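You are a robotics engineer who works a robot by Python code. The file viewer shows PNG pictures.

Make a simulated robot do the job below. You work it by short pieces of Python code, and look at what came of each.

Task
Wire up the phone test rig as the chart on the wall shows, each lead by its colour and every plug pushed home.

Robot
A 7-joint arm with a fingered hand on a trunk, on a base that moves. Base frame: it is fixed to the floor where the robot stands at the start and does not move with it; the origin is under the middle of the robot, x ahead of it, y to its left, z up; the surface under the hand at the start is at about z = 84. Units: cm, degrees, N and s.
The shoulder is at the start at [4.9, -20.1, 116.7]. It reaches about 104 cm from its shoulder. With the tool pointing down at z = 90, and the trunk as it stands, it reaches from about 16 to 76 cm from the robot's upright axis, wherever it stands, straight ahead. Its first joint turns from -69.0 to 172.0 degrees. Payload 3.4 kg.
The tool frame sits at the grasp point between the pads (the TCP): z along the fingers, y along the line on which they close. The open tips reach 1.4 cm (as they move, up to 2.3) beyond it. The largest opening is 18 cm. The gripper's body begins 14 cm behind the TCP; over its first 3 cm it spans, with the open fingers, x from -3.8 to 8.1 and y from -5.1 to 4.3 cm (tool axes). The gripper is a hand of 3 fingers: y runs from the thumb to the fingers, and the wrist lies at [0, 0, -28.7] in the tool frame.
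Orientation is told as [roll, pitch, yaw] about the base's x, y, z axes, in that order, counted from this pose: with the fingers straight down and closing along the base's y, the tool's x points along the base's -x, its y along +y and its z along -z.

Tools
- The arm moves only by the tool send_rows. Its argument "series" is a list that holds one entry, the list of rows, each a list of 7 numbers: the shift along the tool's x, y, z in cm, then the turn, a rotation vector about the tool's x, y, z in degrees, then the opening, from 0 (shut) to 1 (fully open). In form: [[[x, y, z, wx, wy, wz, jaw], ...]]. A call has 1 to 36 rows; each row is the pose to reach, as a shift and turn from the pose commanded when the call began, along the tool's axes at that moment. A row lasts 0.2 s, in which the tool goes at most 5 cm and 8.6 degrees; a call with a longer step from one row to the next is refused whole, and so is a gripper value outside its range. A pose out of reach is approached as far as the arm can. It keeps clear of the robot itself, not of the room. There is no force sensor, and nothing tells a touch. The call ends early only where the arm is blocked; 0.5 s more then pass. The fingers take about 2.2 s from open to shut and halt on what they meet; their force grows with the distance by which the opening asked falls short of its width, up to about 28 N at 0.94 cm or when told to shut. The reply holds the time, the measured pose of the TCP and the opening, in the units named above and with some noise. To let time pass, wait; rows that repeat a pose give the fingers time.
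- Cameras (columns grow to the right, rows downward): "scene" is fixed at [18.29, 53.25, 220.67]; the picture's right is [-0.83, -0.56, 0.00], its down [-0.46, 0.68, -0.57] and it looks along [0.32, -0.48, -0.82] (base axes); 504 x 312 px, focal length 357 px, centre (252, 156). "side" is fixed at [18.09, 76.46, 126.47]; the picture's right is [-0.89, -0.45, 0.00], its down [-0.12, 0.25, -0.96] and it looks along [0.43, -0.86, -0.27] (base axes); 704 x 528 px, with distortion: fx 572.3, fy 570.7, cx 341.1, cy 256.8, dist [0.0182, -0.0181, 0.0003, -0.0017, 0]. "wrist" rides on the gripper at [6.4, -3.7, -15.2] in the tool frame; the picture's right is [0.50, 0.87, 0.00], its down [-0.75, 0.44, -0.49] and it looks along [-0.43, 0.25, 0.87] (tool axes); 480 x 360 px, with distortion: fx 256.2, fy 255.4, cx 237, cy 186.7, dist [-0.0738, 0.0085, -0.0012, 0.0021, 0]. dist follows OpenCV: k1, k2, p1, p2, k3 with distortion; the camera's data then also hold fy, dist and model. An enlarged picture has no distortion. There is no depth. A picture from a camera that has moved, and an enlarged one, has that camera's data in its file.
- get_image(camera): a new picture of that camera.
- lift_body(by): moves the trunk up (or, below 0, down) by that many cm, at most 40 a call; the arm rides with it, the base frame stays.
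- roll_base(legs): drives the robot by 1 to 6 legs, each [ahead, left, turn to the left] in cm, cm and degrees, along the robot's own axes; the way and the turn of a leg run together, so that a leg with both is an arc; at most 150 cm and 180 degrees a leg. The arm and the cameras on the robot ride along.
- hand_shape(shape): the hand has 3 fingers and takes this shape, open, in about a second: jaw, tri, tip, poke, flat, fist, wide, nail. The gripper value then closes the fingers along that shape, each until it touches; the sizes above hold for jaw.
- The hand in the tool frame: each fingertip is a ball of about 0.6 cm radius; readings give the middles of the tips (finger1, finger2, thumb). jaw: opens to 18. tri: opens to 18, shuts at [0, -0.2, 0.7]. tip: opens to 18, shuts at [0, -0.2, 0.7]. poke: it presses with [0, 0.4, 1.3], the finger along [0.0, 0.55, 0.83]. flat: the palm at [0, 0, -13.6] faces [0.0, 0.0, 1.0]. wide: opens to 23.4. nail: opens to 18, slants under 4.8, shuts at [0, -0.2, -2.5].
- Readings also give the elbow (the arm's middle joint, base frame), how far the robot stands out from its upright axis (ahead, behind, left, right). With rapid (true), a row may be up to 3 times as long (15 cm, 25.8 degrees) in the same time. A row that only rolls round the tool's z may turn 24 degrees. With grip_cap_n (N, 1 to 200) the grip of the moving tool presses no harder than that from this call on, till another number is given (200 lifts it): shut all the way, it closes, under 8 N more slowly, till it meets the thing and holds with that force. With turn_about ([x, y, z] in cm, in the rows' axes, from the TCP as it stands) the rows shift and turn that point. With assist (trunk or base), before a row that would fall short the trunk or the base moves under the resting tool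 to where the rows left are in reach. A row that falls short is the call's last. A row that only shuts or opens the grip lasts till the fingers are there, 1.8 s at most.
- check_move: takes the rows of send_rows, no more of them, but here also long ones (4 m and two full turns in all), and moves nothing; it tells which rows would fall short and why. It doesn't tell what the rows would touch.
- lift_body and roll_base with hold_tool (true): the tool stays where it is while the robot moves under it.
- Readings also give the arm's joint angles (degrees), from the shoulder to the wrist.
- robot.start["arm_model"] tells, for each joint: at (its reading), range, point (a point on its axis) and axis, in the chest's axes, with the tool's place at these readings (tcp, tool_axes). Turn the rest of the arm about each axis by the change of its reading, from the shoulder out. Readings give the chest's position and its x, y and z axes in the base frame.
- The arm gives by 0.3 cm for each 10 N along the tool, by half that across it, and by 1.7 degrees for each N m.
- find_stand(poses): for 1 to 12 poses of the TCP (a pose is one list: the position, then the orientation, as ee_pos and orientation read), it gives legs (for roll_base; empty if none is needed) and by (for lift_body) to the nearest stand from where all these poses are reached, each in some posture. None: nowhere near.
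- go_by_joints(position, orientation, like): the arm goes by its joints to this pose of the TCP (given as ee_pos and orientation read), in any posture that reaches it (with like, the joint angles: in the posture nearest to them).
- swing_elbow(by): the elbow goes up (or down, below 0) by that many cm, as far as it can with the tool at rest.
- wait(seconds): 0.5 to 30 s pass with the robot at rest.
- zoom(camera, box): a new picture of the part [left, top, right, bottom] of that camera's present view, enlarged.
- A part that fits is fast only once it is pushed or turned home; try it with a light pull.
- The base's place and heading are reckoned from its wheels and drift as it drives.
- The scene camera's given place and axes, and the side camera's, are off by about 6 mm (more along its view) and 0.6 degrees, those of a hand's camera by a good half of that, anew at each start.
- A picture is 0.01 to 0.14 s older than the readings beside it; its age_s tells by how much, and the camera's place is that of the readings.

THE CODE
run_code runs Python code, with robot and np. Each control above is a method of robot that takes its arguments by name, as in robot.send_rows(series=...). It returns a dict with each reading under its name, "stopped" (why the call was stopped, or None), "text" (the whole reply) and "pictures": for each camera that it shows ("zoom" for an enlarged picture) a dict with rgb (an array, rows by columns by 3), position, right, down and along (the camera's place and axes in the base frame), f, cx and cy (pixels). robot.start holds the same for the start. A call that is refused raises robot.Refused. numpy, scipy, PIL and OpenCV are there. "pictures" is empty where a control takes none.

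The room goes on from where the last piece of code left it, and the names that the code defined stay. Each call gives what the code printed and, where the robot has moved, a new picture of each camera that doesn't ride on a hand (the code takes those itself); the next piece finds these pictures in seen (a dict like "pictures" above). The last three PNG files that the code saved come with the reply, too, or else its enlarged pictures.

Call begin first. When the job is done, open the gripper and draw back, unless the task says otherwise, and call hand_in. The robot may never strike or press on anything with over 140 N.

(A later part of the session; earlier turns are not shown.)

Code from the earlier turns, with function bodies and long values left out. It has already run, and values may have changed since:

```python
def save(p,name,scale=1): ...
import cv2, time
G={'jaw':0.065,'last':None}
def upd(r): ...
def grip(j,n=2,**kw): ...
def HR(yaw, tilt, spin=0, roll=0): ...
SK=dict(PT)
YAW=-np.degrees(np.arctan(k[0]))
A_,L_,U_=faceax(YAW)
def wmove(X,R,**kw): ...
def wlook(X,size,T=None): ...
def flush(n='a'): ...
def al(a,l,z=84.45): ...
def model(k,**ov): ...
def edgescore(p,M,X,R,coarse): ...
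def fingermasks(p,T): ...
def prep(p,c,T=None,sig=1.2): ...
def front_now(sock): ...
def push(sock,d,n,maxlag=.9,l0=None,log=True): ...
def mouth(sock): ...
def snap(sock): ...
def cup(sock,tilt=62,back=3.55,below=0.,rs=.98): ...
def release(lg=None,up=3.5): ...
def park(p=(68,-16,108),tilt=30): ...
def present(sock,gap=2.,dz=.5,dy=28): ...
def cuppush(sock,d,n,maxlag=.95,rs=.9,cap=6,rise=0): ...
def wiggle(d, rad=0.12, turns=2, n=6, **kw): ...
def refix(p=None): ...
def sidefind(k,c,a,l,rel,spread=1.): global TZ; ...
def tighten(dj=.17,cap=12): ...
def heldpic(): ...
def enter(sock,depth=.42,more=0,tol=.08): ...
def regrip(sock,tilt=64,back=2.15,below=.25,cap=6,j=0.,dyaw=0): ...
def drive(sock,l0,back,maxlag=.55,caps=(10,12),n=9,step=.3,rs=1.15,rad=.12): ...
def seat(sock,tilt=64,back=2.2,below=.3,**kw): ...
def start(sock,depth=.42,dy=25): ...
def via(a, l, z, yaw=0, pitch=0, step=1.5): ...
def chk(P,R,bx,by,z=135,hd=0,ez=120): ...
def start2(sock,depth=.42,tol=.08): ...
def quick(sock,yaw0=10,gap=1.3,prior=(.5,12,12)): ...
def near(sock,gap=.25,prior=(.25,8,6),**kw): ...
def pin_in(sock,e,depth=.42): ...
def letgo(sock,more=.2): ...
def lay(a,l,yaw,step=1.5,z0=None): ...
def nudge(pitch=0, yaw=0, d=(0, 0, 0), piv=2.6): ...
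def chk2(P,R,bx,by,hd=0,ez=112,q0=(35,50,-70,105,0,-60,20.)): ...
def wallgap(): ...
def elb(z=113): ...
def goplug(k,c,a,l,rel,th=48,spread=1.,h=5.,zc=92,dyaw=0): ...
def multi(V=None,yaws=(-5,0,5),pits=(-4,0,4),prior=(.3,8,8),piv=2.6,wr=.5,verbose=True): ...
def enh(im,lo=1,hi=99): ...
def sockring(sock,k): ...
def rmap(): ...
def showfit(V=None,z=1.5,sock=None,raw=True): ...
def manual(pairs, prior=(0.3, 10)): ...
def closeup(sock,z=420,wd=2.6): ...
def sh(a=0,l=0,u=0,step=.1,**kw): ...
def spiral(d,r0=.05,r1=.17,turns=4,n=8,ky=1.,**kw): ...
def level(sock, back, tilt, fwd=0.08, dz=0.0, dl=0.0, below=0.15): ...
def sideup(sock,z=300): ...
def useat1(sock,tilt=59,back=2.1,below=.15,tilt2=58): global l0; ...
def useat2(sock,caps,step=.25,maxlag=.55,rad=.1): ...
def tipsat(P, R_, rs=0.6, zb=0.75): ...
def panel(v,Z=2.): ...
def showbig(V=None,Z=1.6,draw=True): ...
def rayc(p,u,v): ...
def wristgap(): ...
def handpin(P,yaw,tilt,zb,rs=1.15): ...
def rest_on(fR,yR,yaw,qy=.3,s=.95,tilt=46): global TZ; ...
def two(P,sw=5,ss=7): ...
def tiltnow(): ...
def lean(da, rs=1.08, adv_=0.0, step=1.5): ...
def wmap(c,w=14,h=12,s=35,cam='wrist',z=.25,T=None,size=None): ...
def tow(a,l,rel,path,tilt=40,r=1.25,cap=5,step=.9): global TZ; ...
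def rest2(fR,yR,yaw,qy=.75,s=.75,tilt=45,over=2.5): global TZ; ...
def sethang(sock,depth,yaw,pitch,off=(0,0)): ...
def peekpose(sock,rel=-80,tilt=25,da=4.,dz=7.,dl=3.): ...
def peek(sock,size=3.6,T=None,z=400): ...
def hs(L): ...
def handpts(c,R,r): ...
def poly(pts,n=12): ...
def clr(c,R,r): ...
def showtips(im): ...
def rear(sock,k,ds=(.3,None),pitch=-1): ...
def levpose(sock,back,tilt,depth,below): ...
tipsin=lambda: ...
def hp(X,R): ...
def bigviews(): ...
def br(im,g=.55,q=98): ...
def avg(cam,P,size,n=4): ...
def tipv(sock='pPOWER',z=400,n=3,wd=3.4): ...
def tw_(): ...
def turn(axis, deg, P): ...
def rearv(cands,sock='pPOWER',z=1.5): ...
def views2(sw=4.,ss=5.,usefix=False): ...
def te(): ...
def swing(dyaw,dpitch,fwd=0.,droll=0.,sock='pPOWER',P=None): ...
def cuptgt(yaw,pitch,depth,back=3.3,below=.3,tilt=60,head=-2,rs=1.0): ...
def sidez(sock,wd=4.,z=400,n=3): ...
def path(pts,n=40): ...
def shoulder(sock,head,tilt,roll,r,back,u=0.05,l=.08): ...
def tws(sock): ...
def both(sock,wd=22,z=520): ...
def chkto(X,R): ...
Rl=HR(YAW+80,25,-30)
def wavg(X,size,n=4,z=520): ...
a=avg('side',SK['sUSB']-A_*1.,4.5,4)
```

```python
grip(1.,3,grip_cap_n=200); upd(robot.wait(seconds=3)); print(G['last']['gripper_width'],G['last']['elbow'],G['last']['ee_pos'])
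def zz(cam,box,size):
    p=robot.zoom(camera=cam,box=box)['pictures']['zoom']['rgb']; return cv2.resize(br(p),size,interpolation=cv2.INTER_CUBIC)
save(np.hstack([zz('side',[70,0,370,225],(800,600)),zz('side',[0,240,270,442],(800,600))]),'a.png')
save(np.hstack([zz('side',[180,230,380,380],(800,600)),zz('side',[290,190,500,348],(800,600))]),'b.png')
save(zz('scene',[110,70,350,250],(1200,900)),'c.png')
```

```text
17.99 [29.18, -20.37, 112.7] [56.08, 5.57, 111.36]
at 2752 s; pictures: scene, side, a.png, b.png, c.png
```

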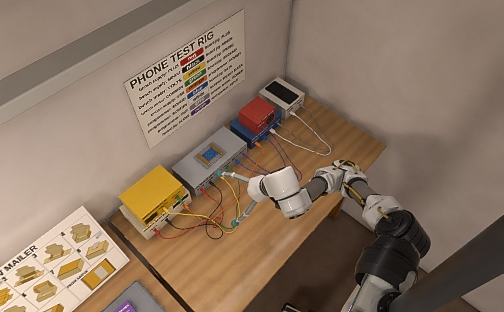

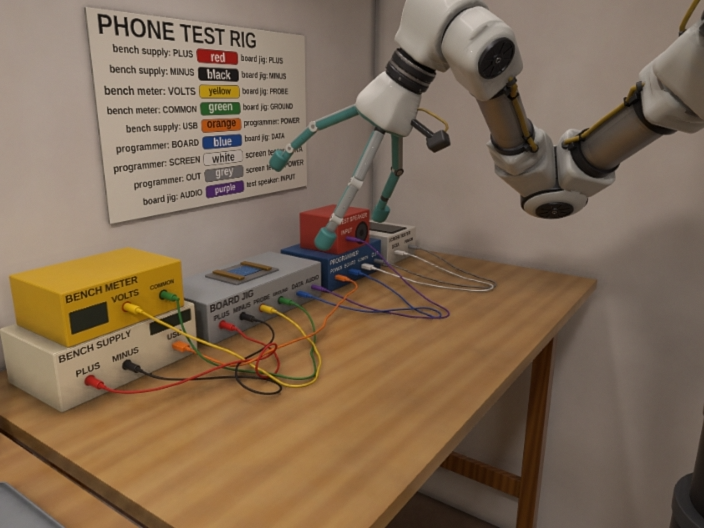

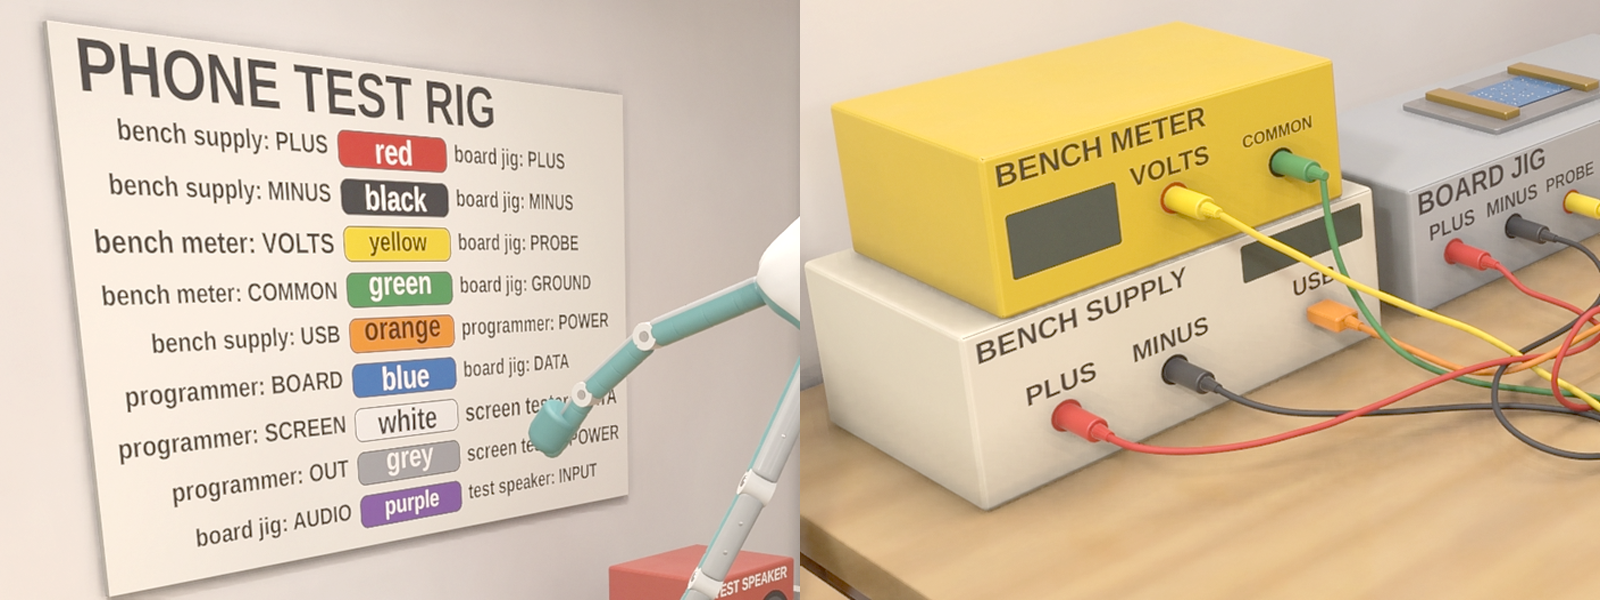

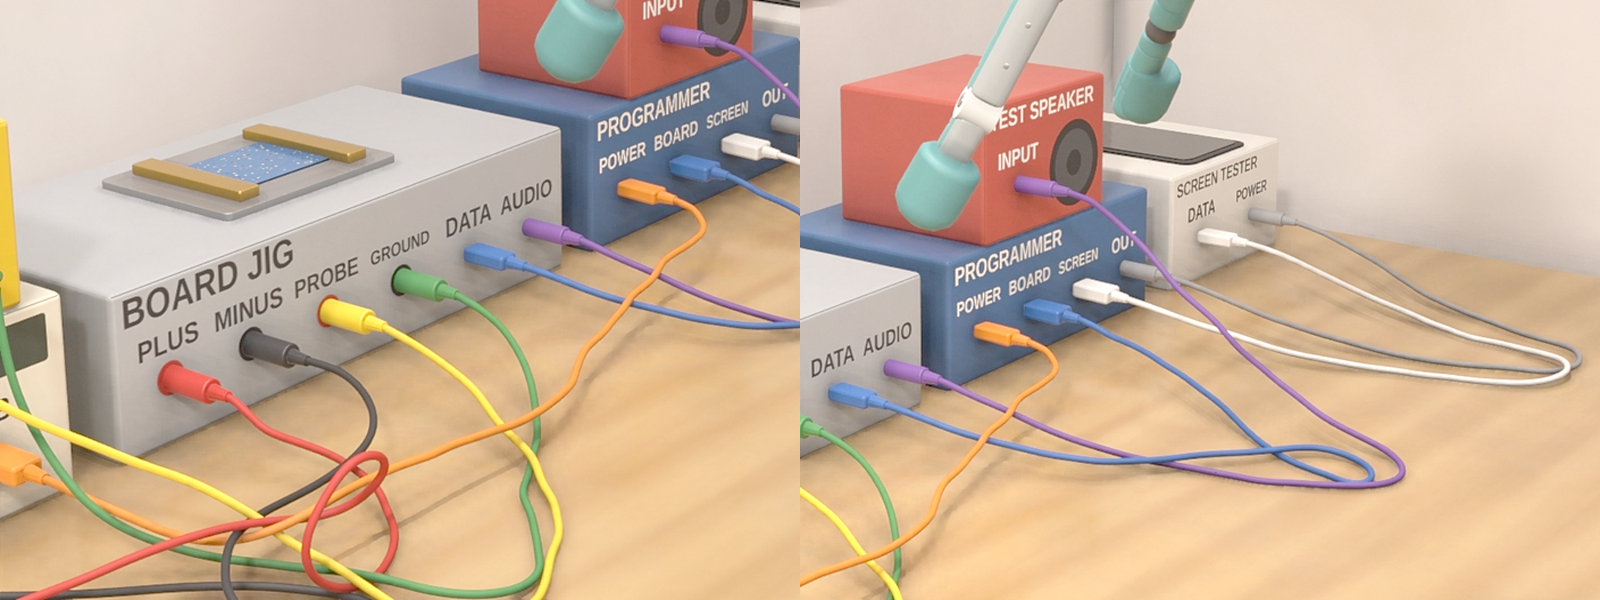

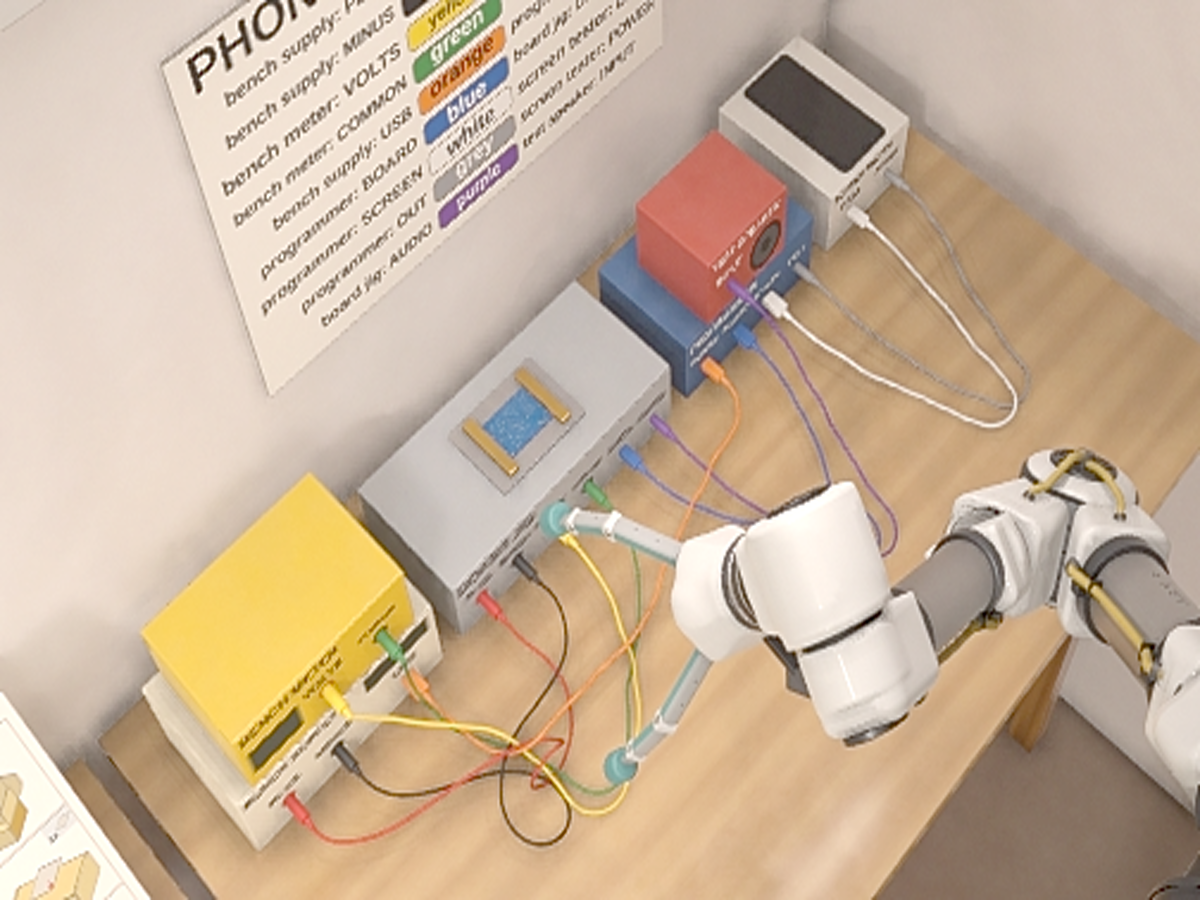

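Request:
hand_in()

```text
Handed in.
```

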